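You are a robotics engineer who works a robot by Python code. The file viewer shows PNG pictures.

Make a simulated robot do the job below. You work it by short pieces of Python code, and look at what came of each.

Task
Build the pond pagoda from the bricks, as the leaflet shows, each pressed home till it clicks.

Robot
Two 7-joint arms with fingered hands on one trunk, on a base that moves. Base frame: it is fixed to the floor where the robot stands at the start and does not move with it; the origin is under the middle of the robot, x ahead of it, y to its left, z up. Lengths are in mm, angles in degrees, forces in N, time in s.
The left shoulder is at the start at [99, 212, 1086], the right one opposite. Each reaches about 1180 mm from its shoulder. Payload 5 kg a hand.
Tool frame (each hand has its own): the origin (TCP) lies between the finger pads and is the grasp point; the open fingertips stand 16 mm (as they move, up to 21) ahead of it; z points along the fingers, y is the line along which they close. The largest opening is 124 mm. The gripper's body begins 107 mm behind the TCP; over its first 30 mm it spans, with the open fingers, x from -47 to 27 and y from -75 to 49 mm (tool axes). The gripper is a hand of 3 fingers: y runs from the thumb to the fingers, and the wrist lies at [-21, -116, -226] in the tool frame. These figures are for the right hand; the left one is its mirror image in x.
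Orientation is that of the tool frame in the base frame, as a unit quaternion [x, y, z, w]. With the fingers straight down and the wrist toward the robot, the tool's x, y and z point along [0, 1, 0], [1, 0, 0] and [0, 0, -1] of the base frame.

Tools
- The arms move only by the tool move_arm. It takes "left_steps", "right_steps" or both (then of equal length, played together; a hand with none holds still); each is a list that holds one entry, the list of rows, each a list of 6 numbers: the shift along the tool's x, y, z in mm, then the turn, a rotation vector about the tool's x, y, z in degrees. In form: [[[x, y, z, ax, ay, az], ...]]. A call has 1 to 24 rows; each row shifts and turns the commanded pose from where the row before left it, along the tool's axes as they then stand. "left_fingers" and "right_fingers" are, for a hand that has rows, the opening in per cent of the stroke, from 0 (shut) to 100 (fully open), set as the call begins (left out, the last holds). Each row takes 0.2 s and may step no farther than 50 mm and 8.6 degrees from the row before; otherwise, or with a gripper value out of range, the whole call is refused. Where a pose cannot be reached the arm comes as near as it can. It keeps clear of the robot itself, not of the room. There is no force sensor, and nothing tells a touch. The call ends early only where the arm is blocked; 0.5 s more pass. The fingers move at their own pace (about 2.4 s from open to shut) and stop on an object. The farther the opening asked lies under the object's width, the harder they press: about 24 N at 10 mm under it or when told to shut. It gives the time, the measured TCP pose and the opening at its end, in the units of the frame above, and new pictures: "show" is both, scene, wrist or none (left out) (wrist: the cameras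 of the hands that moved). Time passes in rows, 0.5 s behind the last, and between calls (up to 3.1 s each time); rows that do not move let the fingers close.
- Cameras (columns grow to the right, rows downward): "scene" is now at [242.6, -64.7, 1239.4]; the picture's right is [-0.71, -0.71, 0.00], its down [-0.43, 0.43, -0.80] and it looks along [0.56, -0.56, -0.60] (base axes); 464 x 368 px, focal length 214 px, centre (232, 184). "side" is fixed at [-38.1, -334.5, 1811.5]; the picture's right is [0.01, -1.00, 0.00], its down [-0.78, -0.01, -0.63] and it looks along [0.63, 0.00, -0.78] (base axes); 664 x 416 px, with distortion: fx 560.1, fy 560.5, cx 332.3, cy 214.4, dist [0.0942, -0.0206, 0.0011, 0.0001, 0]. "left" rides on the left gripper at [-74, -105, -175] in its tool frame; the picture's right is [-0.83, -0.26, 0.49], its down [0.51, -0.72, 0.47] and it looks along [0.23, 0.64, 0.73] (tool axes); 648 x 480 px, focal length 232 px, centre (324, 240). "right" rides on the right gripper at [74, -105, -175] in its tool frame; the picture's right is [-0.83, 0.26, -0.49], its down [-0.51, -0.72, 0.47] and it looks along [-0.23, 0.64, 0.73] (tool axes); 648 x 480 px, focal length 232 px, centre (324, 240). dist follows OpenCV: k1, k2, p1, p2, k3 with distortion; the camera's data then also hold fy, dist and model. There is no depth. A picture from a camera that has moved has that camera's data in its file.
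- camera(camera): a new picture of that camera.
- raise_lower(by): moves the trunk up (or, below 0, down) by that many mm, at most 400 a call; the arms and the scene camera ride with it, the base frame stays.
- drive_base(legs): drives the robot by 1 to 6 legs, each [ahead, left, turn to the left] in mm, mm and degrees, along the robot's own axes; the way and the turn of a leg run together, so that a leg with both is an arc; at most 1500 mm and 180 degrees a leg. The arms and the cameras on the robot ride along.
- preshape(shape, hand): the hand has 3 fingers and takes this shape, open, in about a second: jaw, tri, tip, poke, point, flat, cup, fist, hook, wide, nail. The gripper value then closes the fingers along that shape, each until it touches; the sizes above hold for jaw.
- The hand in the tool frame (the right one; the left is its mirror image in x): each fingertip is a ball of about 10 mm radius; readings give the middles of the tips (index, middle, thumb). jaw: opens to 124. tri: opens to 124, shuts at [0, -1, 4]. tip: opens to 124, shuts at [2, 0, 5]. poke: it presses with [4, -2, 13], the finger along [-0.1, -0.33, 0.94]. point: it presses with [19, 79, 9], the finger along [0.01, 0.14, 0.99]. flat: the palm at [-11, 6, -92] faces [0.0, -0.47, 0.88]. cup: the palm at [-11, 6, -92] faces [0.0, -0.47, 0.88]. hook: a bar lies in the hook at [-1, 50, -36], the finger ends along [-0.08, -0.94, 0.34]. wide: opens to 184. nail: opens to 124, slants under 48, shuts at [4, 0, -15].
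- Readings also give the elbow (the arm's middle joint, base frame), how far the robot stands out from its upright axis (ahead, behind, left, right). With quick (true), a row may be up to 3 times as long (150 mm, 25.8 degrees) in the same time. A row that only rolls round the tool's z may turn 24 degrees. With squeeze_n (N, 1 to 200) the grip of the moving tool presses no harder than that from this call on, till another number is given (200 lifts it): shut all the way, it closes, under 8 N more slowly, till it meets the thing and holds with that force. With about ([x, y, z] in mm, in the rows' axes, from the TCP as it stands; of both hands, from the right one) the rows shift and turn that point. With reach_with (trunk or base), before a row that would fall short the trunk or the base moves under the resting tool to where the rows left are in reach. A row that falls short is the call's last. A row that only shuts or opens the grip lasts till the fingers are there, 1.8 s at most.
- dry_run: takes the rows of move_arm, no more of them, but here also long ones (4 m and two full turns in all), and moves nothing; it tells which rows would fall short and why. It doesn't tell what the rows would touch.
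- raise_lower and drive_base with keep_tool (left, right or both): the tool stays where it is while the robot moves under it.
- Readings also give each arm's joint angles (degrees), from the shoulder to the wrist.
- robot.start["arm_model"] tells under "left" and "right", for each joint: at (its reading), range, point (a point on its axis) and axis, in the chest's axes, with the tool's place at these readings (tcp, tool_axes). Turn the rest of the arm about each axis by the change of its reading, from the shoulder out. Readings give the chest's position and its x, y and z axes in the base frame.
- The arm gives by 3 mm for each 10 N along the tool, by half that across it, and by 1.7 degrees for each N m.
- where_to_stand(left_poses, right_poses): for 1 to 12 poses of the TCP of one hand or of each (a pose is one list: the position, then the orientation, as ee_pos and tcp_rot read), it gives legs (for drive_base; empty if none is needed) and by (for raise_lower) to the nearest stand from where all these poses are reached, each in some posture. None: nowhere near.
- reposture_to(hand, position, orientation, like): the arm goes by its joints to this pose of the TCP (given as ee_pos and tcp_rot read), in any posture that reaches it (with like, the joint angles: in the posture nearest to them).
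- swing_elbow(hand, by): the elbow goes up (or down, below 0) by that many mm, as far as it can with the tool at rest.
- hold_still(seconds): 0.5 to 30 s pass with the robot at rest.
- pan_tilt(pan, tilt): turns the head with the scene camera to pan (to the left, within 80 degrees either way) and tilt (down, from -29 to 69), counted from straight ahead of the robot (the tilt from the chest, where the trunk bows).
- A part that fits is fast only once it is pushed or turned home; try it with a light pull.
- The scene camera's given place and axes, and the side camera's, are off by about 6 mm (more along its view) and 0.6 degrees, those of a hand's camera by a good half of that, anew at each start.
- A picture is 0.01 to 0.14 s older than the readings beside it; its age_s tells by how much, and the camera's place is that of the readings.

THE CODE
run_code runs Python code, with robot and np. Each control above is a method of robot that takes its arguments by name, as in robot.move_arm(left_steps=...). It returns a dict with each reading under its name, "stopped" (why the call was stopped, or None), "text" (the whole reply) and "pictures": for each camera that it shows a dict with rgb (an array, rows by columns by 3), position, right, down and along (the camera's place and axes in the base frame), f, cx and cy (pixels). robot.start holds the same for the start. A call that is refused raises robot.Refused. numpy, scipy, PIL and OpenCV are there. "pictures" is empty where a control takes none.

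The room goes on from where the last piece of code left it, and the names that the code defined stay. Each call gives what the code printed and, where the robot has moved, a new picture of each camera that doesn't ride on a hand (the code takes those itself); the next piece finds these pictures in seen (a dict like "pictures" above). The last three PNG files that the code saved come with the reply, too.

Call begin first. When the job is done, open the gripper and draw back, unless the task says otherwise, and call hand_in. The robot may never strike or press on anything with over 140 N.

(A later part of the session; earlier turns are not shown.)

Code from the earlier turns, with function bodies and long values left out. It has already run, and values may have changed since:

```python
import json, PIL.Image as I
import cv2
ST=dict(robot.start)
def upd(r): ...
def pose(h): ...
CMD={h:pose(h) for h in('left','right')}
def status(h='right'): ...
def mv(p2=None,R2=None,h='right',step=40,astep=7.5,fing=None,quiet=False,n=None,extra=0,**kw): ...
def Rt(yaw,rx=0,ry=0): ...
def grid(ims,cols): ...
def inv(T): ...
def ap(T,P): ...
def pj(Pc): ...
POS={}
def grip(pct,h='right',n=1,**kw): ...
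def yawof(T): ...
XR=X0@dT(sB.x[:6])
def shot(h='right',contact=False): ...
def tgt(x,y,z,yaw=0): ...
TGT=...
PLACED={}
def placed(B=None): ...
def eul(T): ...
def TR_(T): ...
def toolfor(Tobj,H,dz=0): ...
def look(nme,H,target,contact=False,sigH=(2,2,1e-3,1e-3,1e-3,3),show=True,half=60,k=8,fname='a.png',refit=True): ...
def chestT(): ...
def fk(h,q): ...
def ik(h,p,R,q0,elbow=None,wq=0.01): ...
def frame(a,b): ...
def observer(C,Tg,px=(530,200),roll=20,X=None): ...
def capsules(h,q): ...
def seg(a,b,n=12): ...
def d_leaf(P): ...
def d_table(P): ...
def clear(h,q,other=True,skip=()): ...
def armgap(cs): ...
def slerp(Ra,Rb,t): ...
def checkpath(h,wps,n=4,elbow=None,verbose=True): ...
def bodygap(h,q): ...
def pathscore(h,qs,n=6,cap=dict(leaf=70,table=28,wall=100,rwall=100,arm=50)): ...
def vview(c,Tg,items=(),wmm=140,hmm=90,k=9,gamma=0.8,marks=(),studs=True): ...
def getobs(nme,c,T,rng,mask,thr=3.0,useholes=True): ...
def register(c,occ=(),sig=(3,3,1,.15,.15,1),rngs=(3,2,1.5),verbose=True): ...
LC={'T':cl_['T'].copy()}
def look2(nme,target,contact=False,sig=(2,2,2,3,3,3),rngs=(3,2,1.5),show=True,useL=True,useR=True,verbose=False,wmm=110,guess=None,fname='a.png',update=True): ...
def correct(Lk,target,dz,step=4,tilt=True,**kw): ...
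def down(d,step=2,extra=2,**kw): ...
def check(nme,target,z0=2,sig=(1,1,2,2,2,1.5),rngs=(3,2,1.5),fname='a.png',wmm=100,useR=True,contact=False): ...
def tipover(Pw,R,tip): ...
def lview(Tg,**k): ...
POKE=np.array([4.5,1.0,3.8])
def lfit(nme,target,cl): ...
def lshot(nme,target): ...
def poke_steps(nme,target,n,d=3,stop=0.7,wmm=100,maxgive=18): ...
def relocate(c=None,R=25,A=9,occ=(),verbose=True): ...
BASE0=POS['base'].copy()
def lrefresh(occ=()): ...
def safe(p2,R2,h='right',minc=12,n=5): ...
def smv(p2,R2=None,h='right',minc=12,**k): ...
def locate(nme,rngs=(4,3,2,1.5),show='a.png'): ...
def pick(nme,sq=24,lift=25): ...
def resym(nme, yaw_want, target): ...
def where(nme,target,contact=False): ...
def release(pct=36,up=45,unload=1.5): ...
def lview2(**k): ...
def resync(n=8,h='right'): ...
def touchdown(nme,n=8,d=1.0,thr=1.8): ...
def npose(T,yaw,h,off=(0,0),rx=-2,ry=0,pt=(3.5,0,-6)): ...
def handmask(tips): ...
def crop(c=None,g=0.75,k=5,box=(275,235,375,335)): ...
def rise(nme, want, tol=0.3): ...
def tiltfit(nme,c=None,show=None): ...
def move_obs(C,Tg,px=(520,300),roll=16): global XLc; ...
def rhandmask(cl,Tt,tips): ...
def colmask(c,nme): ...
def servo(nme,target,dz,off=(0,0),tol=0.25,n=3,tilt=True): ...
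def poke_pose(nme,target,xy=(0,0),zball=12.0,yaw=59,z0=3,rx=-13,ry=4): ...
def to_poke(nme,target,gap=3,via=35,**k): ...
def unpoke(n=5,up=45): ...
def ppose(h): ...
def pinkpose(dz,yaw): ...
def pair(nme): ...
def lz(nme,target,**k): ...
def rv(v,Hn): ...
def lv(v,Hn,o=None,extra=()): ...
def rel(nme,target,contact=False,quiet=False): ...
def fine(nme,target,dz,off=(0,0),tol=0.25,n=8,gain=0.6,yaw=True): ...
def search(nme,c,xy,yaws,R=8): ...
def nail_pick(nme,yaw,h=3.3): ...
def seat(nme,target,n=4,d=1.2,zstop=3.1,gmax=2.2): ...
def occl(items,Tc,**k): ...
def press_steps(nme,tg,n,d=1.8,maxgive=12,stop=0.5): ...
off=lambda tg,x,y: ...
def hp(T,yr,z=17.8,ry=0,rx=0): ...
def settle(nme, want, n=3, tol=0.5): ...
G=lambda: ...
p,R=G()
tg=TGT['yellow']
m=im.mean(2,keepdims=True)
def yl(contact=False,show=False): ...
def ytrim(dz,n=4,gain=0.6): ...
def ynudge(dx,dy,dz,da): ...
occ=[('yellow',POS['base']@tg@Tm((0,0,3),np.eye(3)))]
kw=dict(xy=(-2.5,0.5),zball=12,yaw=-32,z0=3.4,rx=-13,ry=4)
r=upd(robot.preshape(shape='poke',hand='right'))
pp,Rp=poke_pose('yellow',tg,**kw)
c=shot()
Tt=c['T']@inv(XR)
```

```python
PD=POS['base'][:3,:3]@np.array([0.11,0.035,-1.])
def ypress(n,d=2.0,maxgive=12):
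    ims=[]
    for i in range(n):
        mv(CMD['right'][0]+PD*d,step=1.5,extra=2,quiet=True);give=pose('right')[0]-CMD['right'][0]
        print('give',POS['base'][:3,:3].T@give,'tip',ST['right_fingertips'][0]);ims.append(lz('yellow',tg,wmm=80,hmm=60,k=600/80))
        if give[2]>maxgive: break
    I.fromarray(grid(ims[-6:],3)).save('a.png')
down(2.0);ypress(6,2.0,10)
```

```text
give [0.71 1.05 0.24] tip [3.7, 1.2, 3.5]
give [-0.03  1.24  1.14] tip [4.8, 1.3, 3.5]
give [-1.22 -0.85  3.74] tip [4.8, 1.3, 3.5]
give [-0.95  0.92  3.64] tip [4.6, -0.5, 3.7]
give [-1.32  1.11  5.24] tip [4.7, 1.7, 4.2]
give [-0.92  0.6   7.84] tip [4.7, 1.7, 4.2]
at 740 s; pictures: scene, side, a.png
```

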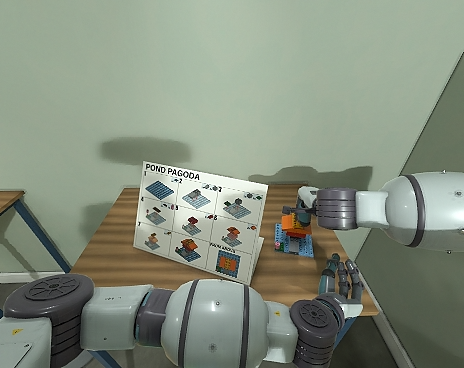

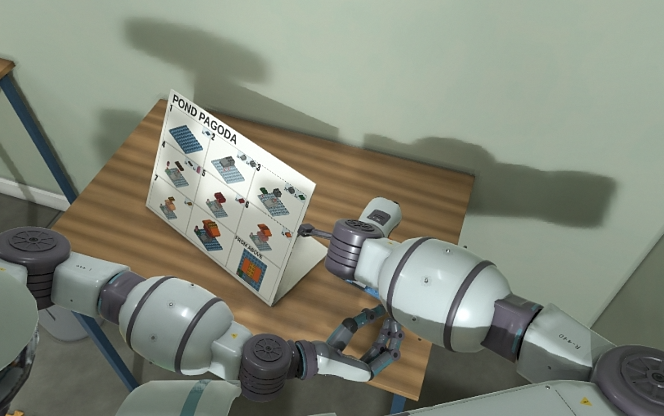

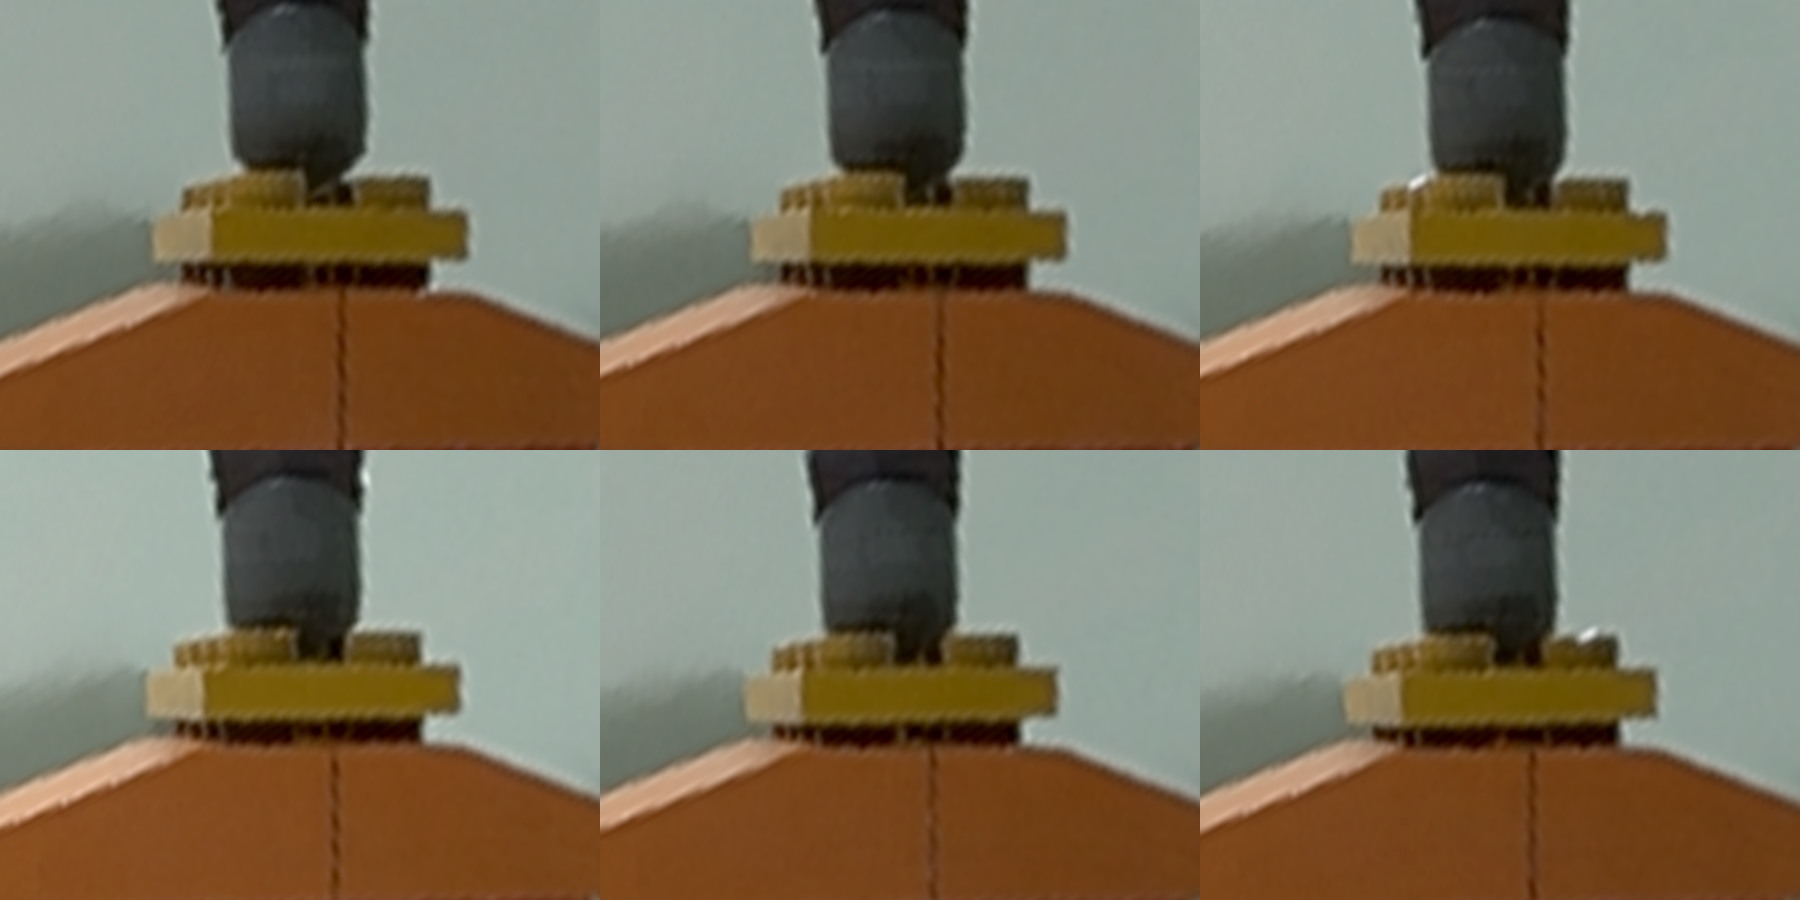

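```python
cl=shot('left');cl['T']=LC['T'].copy()
I.fromarray(np.hstack([vview(cl,ap(POS['base'],[0,0,50]),placed()+[('base',POS['base'])],wmm=150,hmm=140,k=6.2,studs=False),vview(cl,ap(POS['base'],[0,0,50]),wmm=150,hmm=140,k=6.2)])).save('a.png')
```

```text
at 740 s; pictures: a.png
```

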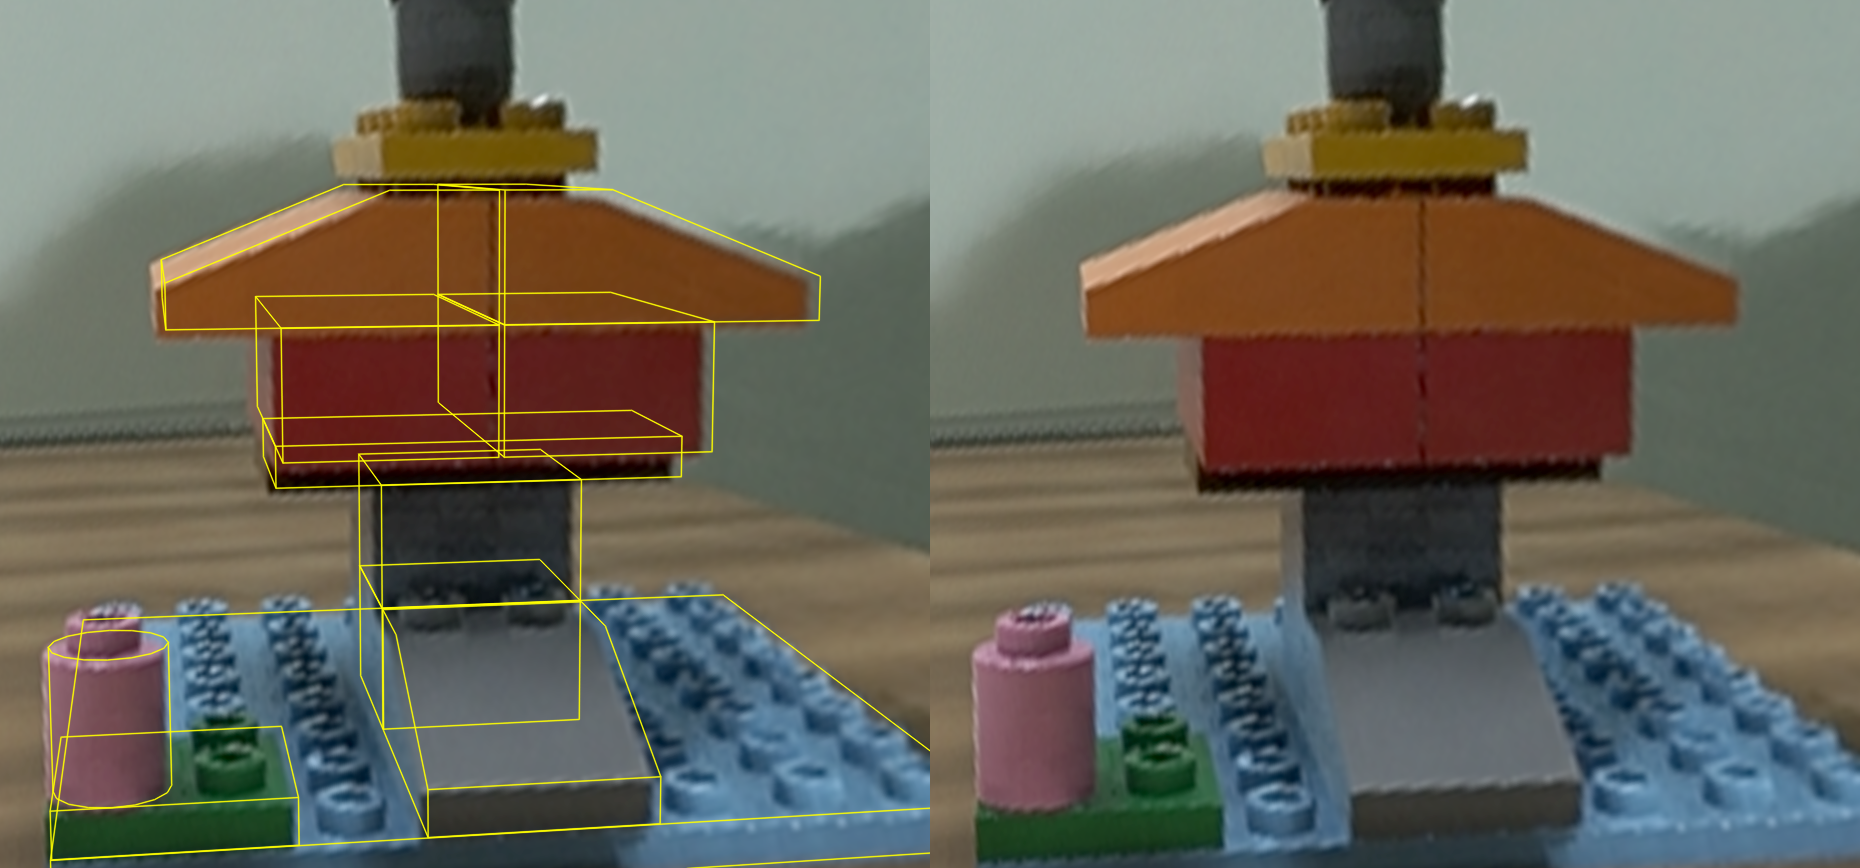

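```python
PD=POS['base'][:3,:3]@np.array([0.11,0.0,-1.])
ypress(4,1.7,12.5)
```

```text
give [-0.17  1.19  7.84] tip [4.3, 1.2, 3.7]
give [-0.48  1.94  8.34] tip [4.3, 1.2, 3.7]
give [-1.82 -0.55  8.34] tip [4.3, 2.7, 4.2]
give [-0.39  0.45 10.94] tip [4.3, 1.1, 3.3]
at 744 s; pictures: scene, side, a.png
```

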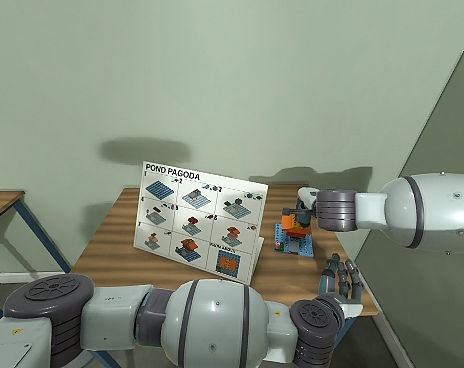

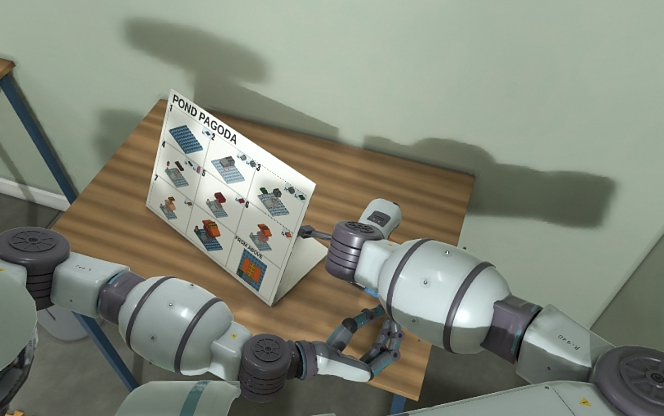

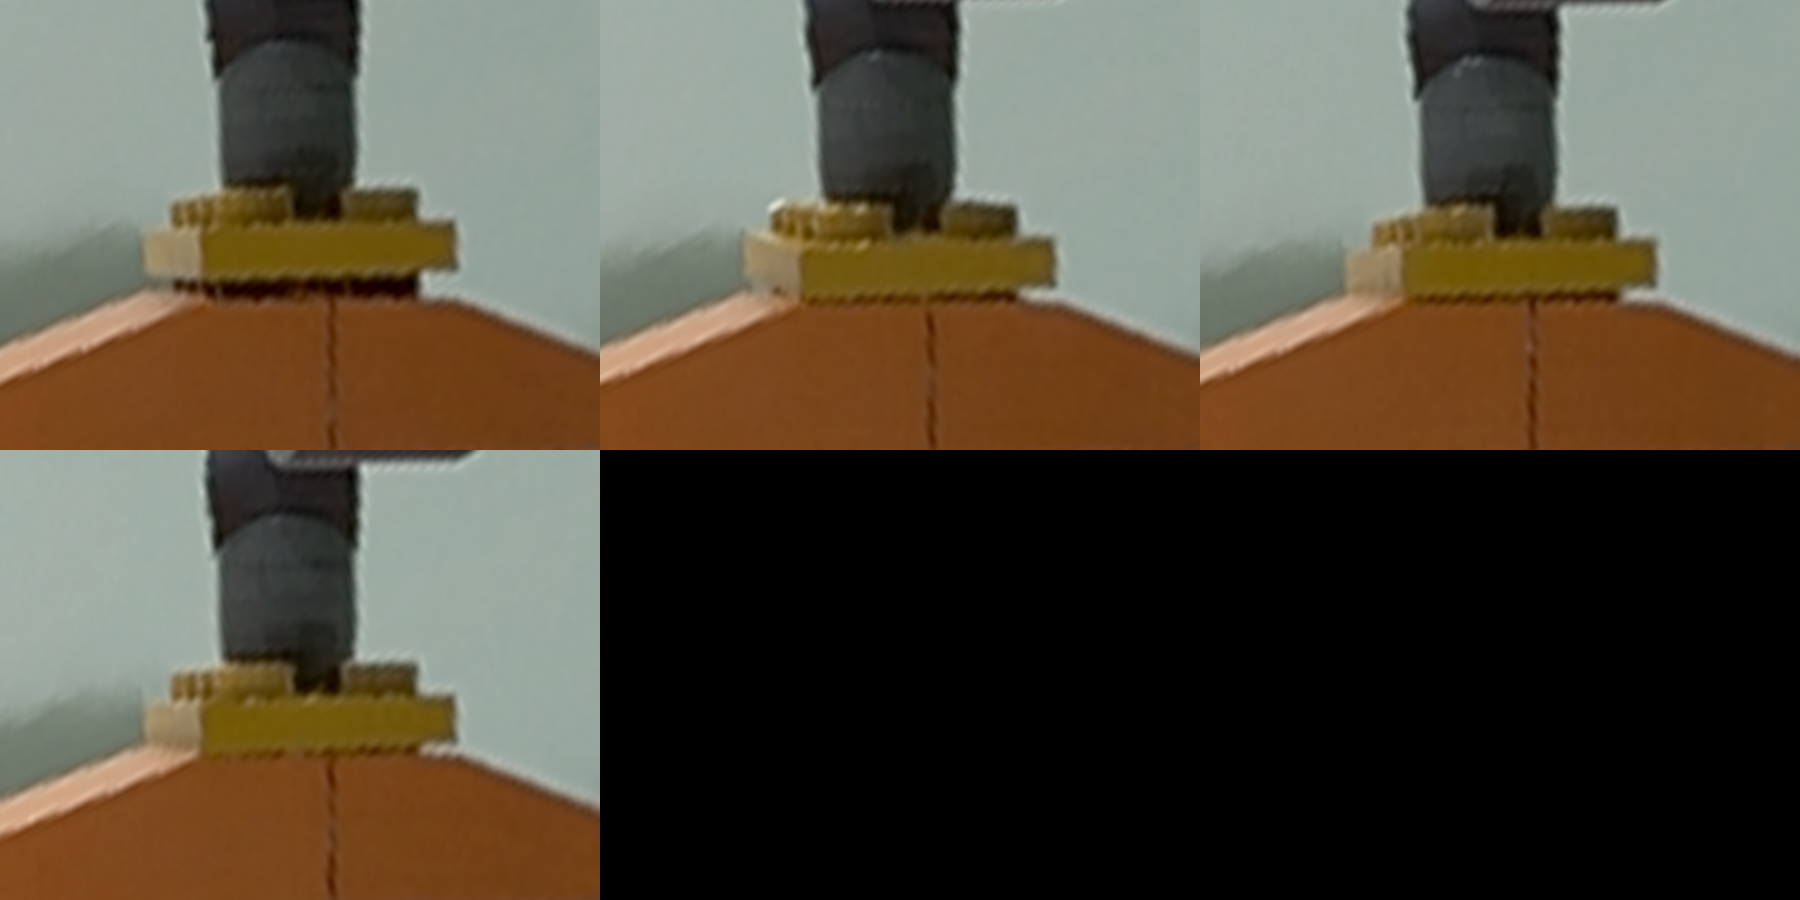

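```python
PD=POS['base'][:3,:3]@np.array([0.11,-0.08,-1.])
ypress(3,1.6,14.5)
```

```text
give [-0.98  0.68 12.64] tip [3.7, 2.5, 4.1]
give [-0.8   0.8  14.04] tip [3.7, 2.5, 4.1]
give [-0.87  0.75 15.54] tip [3.7, 2.5, 4.1]
at 747 s; pictures: scene, side, a.png
```

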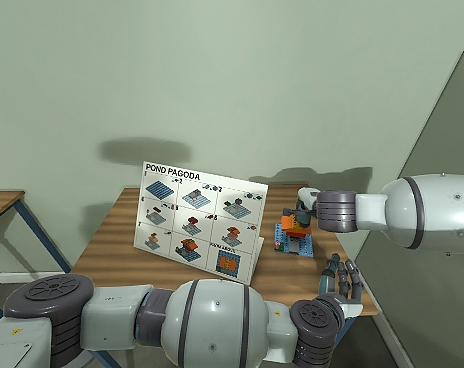

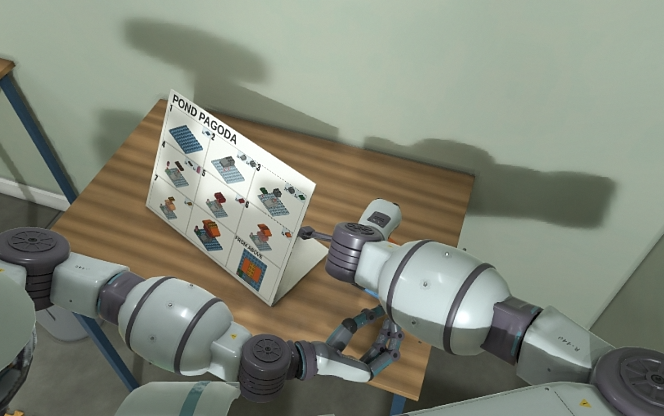

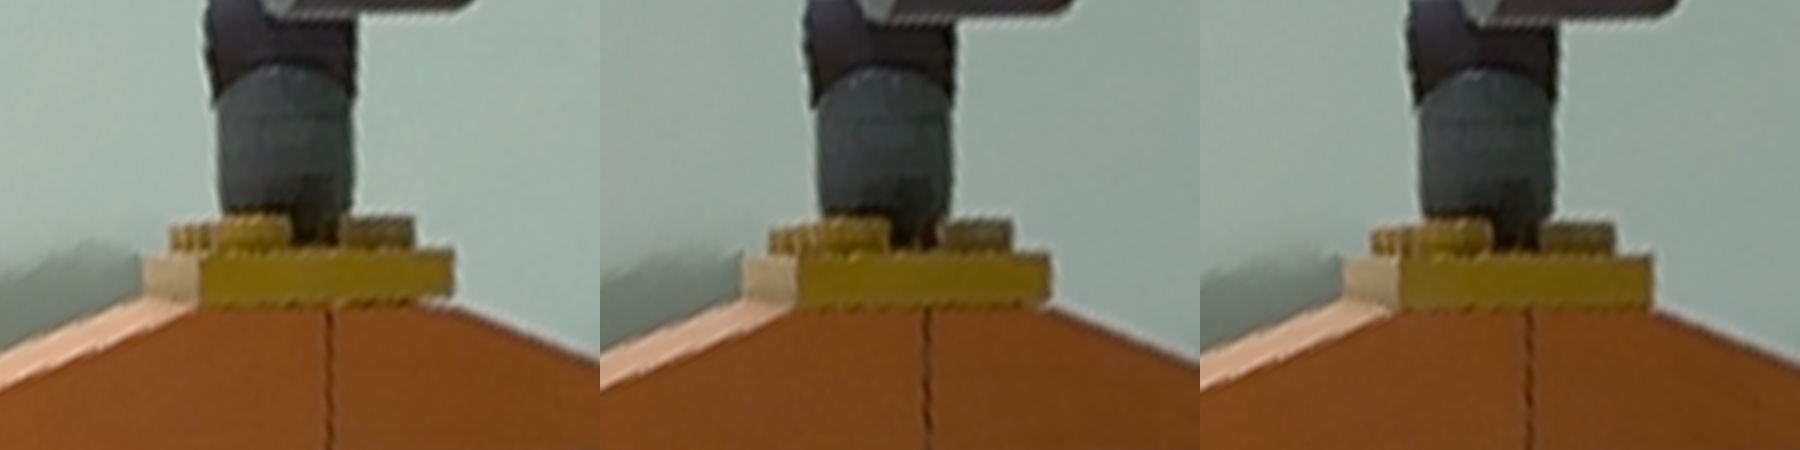

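```python
ypress(2,1.4,18)
im0=np.array(I.open('a.png'));I.fromarray(im0).save('b.png')
g=pose('right')[0][2]-CMD['right'][0][2]
PU=POS['base'][:3,:3]@np.array([0.11,-0.02,-1.])
mv(CMD['right'][0]-PU*(g+1),step=1.0,extra=1,quiet=True);mv(CMD['right'][0]+[0,0,12],step=4,quiet=True);smv(CMD['right'][0]+[5,-15,30],step=10)
smv((690,-440,925),Rt(30,-5,2),step=15,astep=5,extra=1)
occ=[('yellow',POS['base']@tg)]
relocate(occ=occ);lrefresh(occ);Lk=check('yellow',tg,z0=0.2,wmm=70,sig=(1,1,.7,1,1,1.5),rngs=(2,1.5,1.2))
```

```text
give [-0.94  0.92 16.84] tip [3.7, 2.5, 4.1]
give [-1.09  1.03 18.24] tip [3.7, 2.5, 4.1]
right [ 644.7 -431.4  912.6] elbow [176.6, -681.8, 1182.6] err [-0.09  0.9   1.4 ] {'arm': (88, 'thumb')}
right [ 689.6 -438.3  926.3] elbow [176.2, -680.8, 1189.2] err [-0.4  1.7  1.3] {}
  fit base edges 54 holes 10 med 0.09 dx [ 4.17  1.82 -0.67  0.01 -0.01 -3.98] -> [ 646.34 -416.98  760.13] [  0.01  -0.01 -32.04]
base moved [ 1.18 -0.09  0.  ] 0.02 now [ 646.34 -416.98  760.8 ] -32.04
  fit base edges 67 holes 7 med 0.25 dx [ 0.72  0.91 -0.37 -0.02 -0.01 -0.05] -> [ 647.44 -416.59  760.43] [ -0.02  -0.01 -32.09]
yellow rel [0.05 0.71 0.1 ] [-0.48  0.54  0.41] | inhand [ 38.61 -32.5   74.85] | n [111, 83] med 0.13 | base [ 0.06  0.   -0.79] -0.03 | tool-cmd [-0.05  0.84  1.44] w 0.0
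at 758 s; pictures: scene, side, b.png, a.png
```

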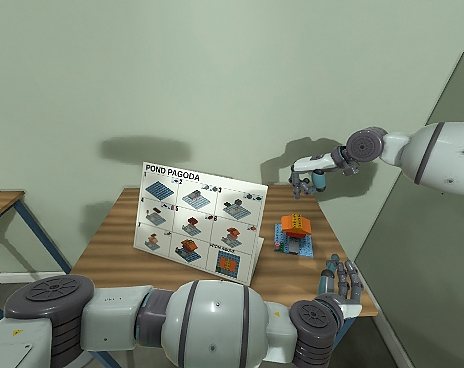

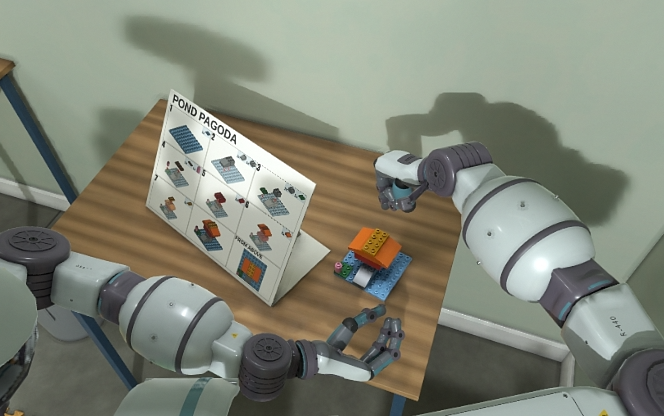

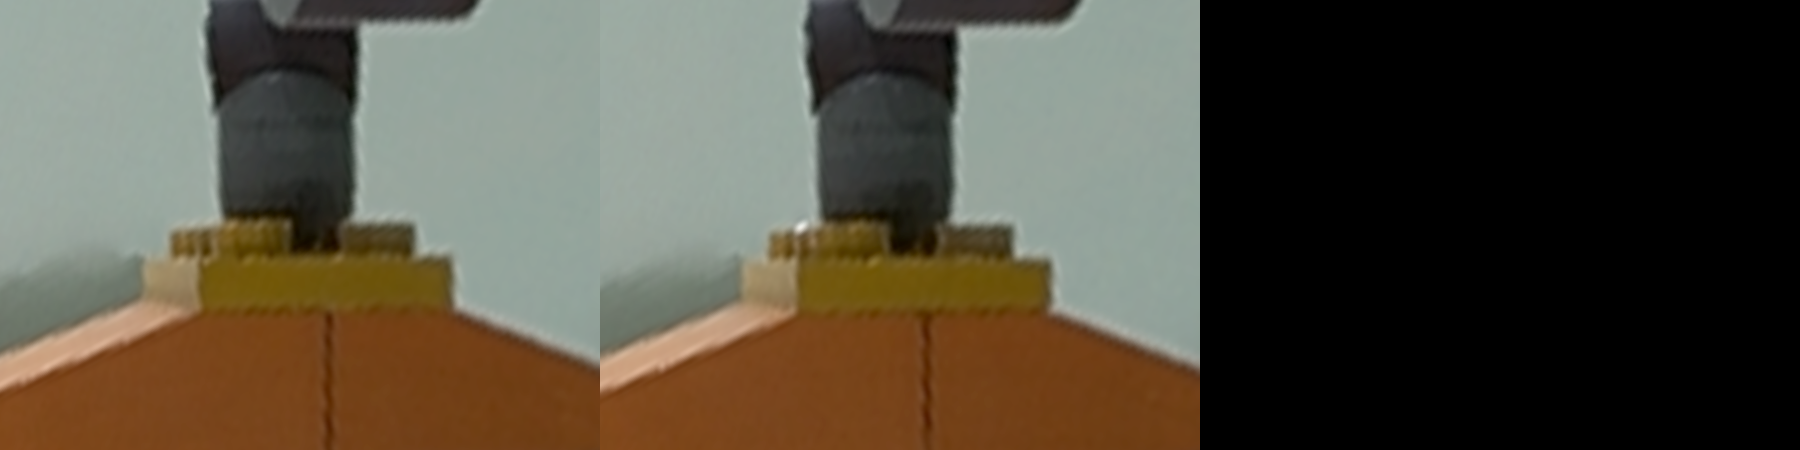

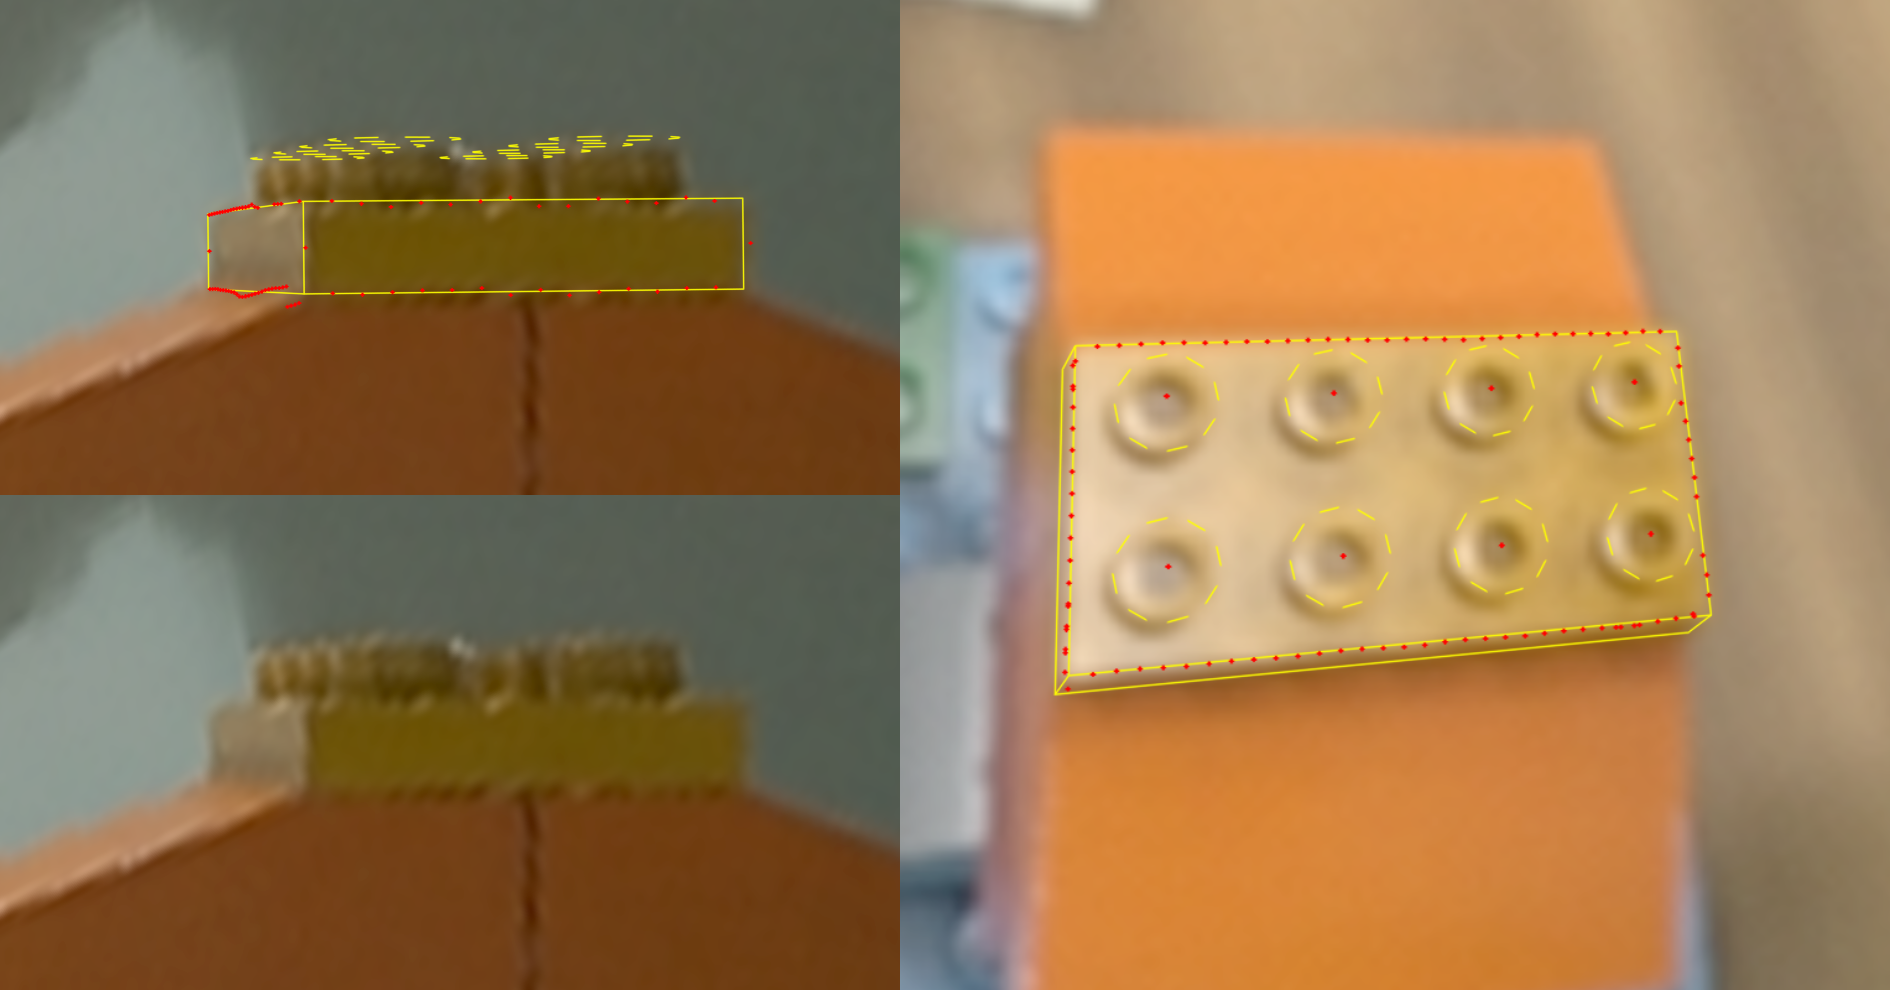

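```python
PLACED['yellow']=TGT['yellow']
import os,glob
print(sorted(glob.glob('*.png')));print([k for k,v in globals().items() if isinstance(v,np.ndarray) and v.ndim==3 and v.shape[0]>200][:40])
cl=shot('left');cl['T']=LC['T'].copy();c=shot();register(c)
a=vview(cl,ap(POS['base'],[0,0,42]),wmm=185,hmm=140,k=6)
b=vview(c,ap(POS['base'],[0,0,40]),wmm=200,hmm=200,k=4.2)
I.fromarray(np.hstack([a,b])).save('a.png')
D=inv(BASE0)@POS['base'] if isinstance(BASE0,np.ndarray) and BASE0.shape==(4,4) else None;print(BASE0 if D is None else (D[:3,3],yawof(D)))
```

```text
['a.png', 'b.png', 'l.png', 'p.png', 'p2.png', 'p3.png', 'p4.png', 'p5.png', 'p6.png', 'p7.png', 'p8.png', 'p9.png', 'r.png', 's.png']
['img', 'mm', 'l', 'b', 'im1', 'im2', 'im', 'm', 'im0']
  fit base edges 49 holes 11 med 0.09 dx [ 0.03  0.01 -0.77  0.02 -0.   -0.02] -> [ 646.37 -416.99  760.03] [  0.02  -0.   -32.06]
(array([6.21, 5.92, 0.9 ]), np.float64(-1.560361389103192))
at 758 s; pictures: a.png
```

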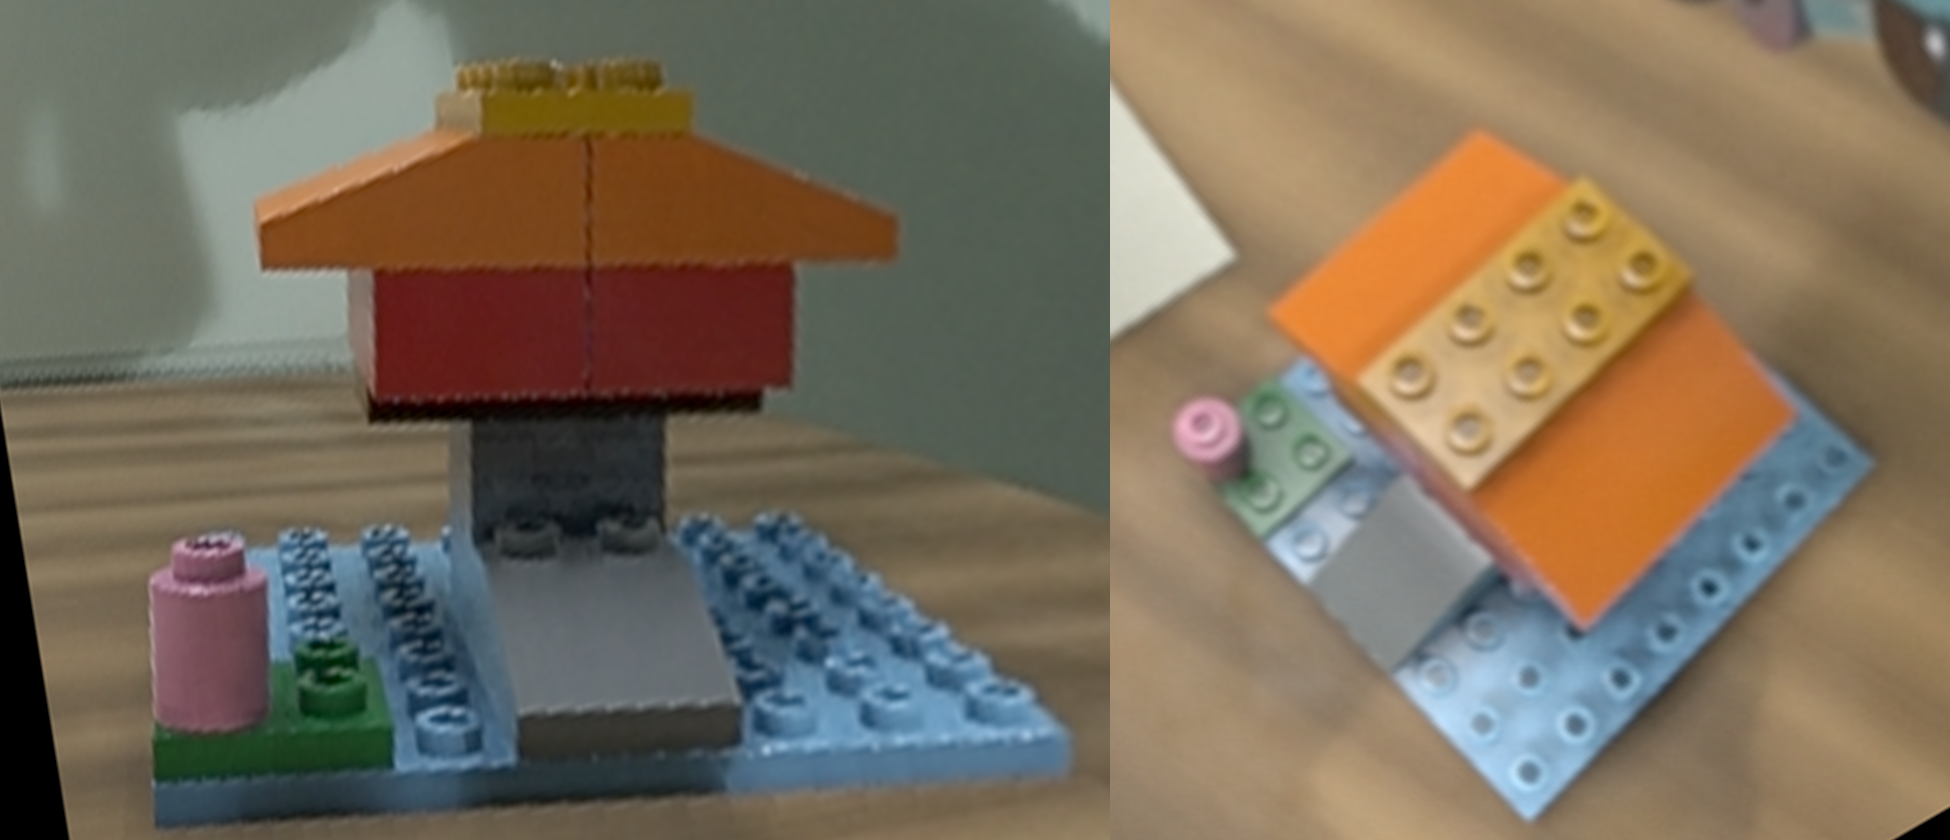

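```python
ims=[cv2.resize(np.array(I.open(f'p{i}.png').convert('RGB')),(640,480),interpolation=cv2.INTER_AREA) for i in range(4,10)]
I.fromarray(grid(ims,3)).save('a.png')
```

```text
at 758 s; pictures: a.png
```

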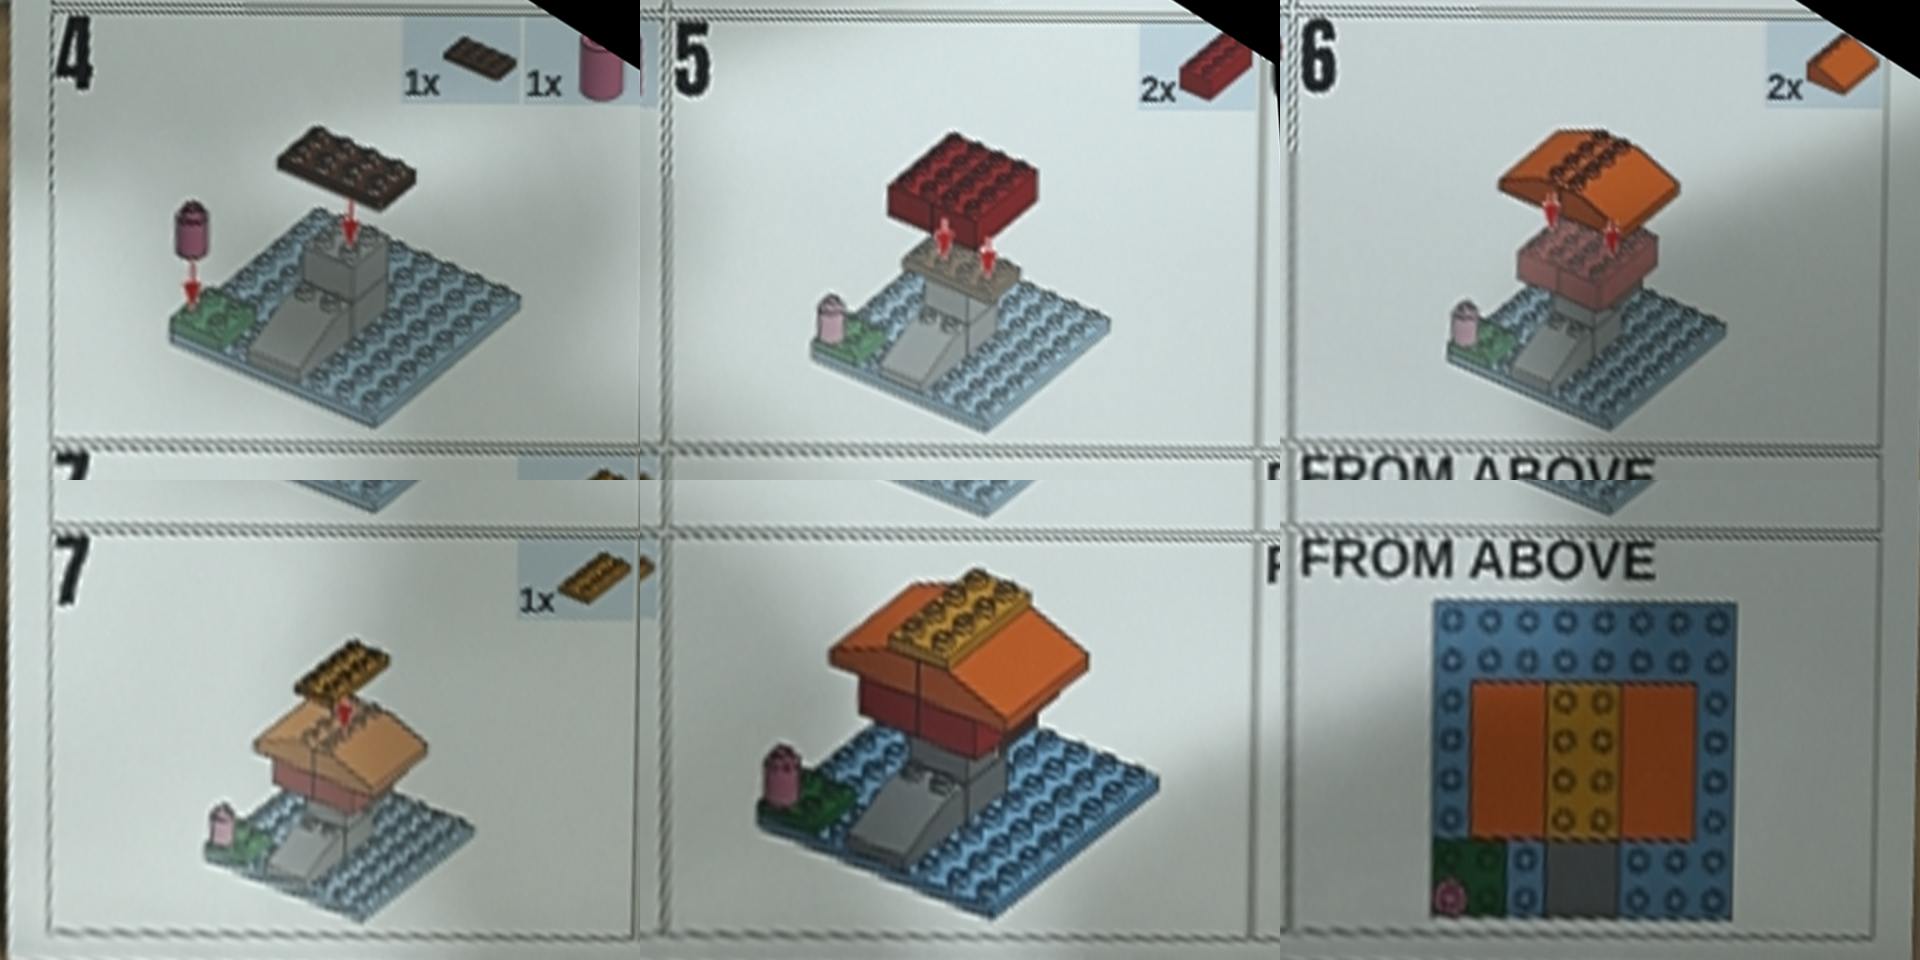

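```python
fr=[shot('left') for i in range(8)];cl=dict(fr[0]);cl['rgb']=np.mean([f['rgb'] for f in fr],0);cl['T']=LC['T'].copy()
def ortho(cl,x,y0,y1,z0,z1,k=14):
    ys=np.arange(y1,y0,-1/k);zs=np.arange(z1,z0,-1/k);Y,Z=np.meshgrid(ys,zs)
    uv=pj(ap(inv(cl['T'])@POS['base'],np.stack([0*Y+x,Y,Z],-1))).astype('float32')
    return cv2.remap(cl['rgb'].astype('float32'),uv[...,0],uv[...,1],cv2.INTER_CUBIC),ys,zs
o,ys,zs=ortho(cl,-31.6,-52,52,44,104)
def edge(ch,ya,yb,za,zb):
    p=ch[:,(ys>ya)&(ys<yb)].mean(1);g=np.abs(np.gradient(cv2.GaussianBlur(p[:,None],(1,0),sigmaX=.1,sigmaY=4)[:,0]));m=(zs>za)&(zs<zb);g=g*m;g=np.maximum(g-0.6*g.max(),0);return round(float((g*zs).sum()/g.sum()),2)
rg=o[...,1]/(o[...,0]+1);yb_=(o[...,0]-o[...,2])
print('yellow/orange seam z (89.6):',[edge(rg,a,a+6,87.5,92) for a in(8,1,-7,-14)])
print('yellow top z (96.0):',[edge(yb_,a,a+2.5,94,98) for a in(13,-15)])
print('orange/red seam z (70.4):',[edge(rg,a,a+8,68,73) for a in(22,4,-12,-30)])
print('orange underside z (70.4):',[edge(yb_,a,a+8,68,73) for a in(38,-45)])
print('red underside z (51.2):',[edge(o[...,0],a,a+8,49,54) for a in(20,4,-12,-26)])
I.fromarray((255*(np.clip(o,0,255)/255)**0.7).astype('uint8')).save('a.png')
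```

```text
yellow/orange seam z (89.6): [89.69, 89.86, 89.89, 89.89]
yellow top z (96.0): [95.45, 96.03]
orange/red seam z (70.4): [70.3, 70.33, 70.44, 70.31]
orange underside z (70.4): [70.7, 70.6]
red underside z (51.2): [50.86, 50.9, 50.96, 51.02]
at 758 s; pictures: a.png
```

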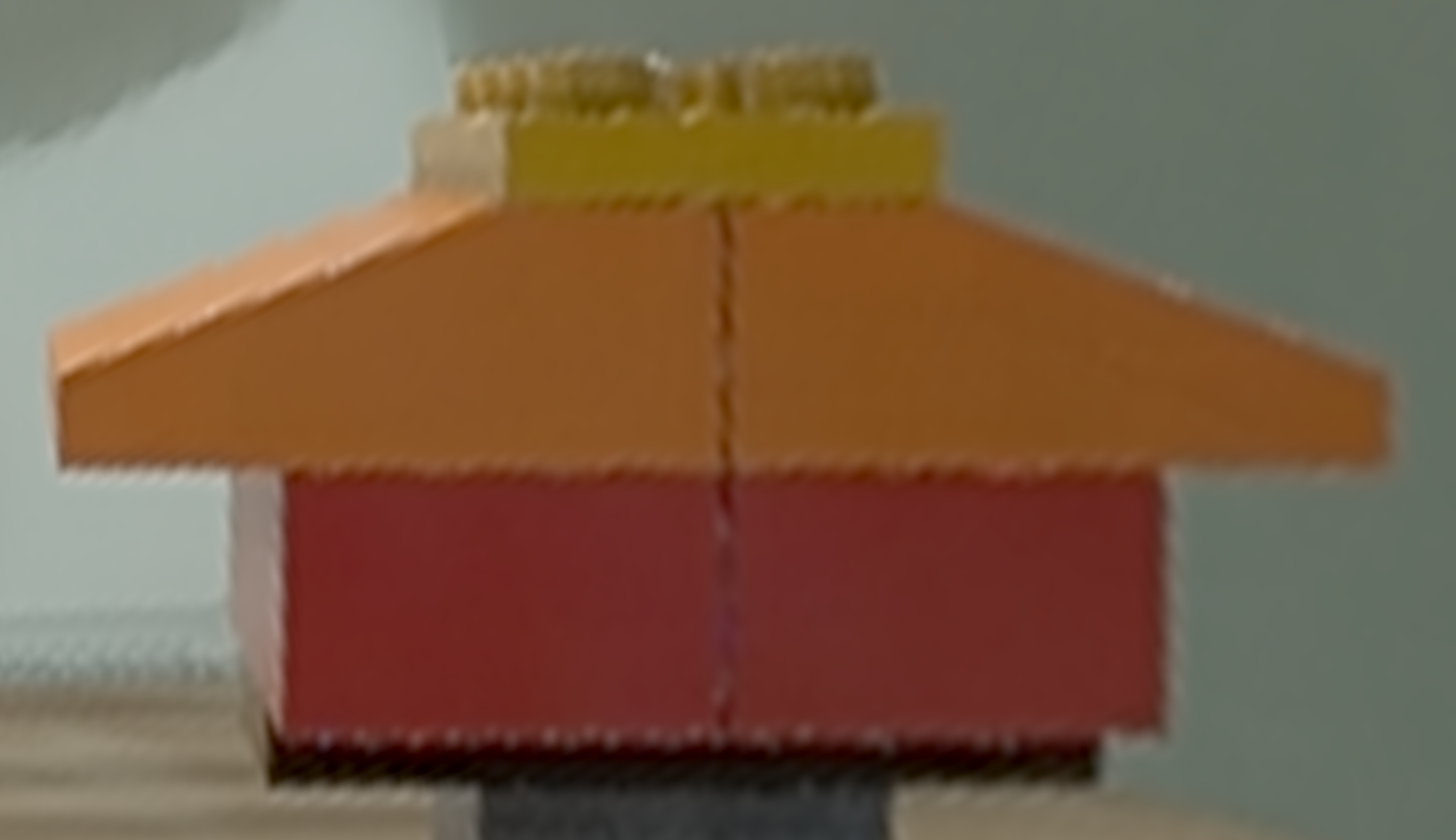

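```python
L=(o/255)**2.2;L=L@[.3,.59,.11]
def prof(ya,yb,za,zb):
    p=L[:,(ys>ya)&(ys<yb)].mean(1);m=(zs>za)&(zs<zb);return zs[m],p[m]
import PIL.ImageDraw as ID
out=[]
for nm,a in [('Y left studs',(4,12,86,93.5)),('Y right studs',(-12,-4,86,93.5)),('Y mid',(-2.5,-0.5,86,93.5)),('Y leftend',(13,15.5,86,93.5)),('O/R left',(4,28,66.5,74)),('O/R right',(-28,-4,66.5,74))]:
    z,p=prof(*a);hi,lo=p[:14].mean(),p[-14:].mean();print(nm,(p[::7]*1000).round().astype(int),'above',round(hi*1000),'below',round(lo*1000),'min',round(p.min()*1000),'max',round(p.max()*1000))
m=(ys>-4)&(ys<4);p=L[(zs>73)&(zs<87)].mean(0)[m];print('vertical seam',(p[::7]*1000).round().astype(int),'deficit mm',((p[:14].mean()/2+p[-14:].mean()/2-p).sum()/14/p[:14].mean()).round(2))
```

```text
code169:1: RuntimeWarning: invalid value encountered in power
  L=(o/255)**2.2;L=L@[.3,.59,.11]
code169:7: RuntimeWarning: invalid value encountered in cast
  z,p=prof(*a);hi,lo=p[:14].mean(),p[-14:].mean();print(nm,(p[::7]*1000).round().astype(int),'above',round(hi*1000),'below',round(lo*1000),'min',round(p.min()*1000),'max',round(p.max()*1000))
Traceback (most recent call last):
  File "code169", line 7, in <module>
    z,p=prof(*a);hi,lo=p[:14].mean(),p[-14:].mean();print(nm,(p[::7]*1000).round().astype(int),'above',round(hi*1000),'below',round(lo*1000),'min',round(p.min()*1000),'max',round(p.max()*1000))
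                                                                                                                                                   ~~~~~^^^^^^^^^^^^^^
ValueError: cannot convert float NaN to integer
at 758 s; pictures: none, as the robot has not moved
```

```python
def seamreport(cl,fname=None):
    o,ys,zs=ortho(cl,-31.6,-52,52,44,104);L=np.clip(o,0,255)@[.3,.59,.11]
    for nm,a in [('Y left studs',(4,12,86,93.5)),('Y right studs',(-12,-4,86,93.5)),('Y leftend',(13,15.5,86,93.5)),('Y rightend',(-15,-13,86,93.5)),('O/R left',(4,28,66.5,74)),('O/R right',(-28,-4,66.5,74))]:
        p=L[:,(ys>a[0])&(ys<a[1])].mean(1)[(zs>a[2])&(zs<a[3])];print(nm.ljust(14),p[::7].round().astype(int))
    m=(ys>-4)&(ys<4);p=L[(zs>73)&(zs<87)].mean(0)[m];print('vertical seam ',p[::7].round().astype(int))
    if fname: I.fromarray((255*(np.clip(o,0,255)/255)**0.7).astype('uint8')).save(fname)
seamreport(cl)
```

```text
Y left studs   [71 71 71 71 71 73 72 64 57 59 63 64 63 63 63]
Y right studs  [69 69 69 69 69 70 68 63 58 58 61 61 61 61 61]
Y leftend      [71 71 71 72 72 72 73 70 66 64 64 65 65 65 64]
Y rightend     [69 69 69 70 70 70 67 61 58 59 60 61 61 61 61]
O/R left       [64 64 64 65 66 68 65 51 38 35 37 37 37 37 37]
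O/R right      [59 58 59 59 61 62 58 46 36 32 33 34 35 35 35]
vertical seam  [63 63 63 62 62 64 62 49 48 60 63 61 61 61 61 61]
at 758 s; pictures: none, as the robot has not moved
```

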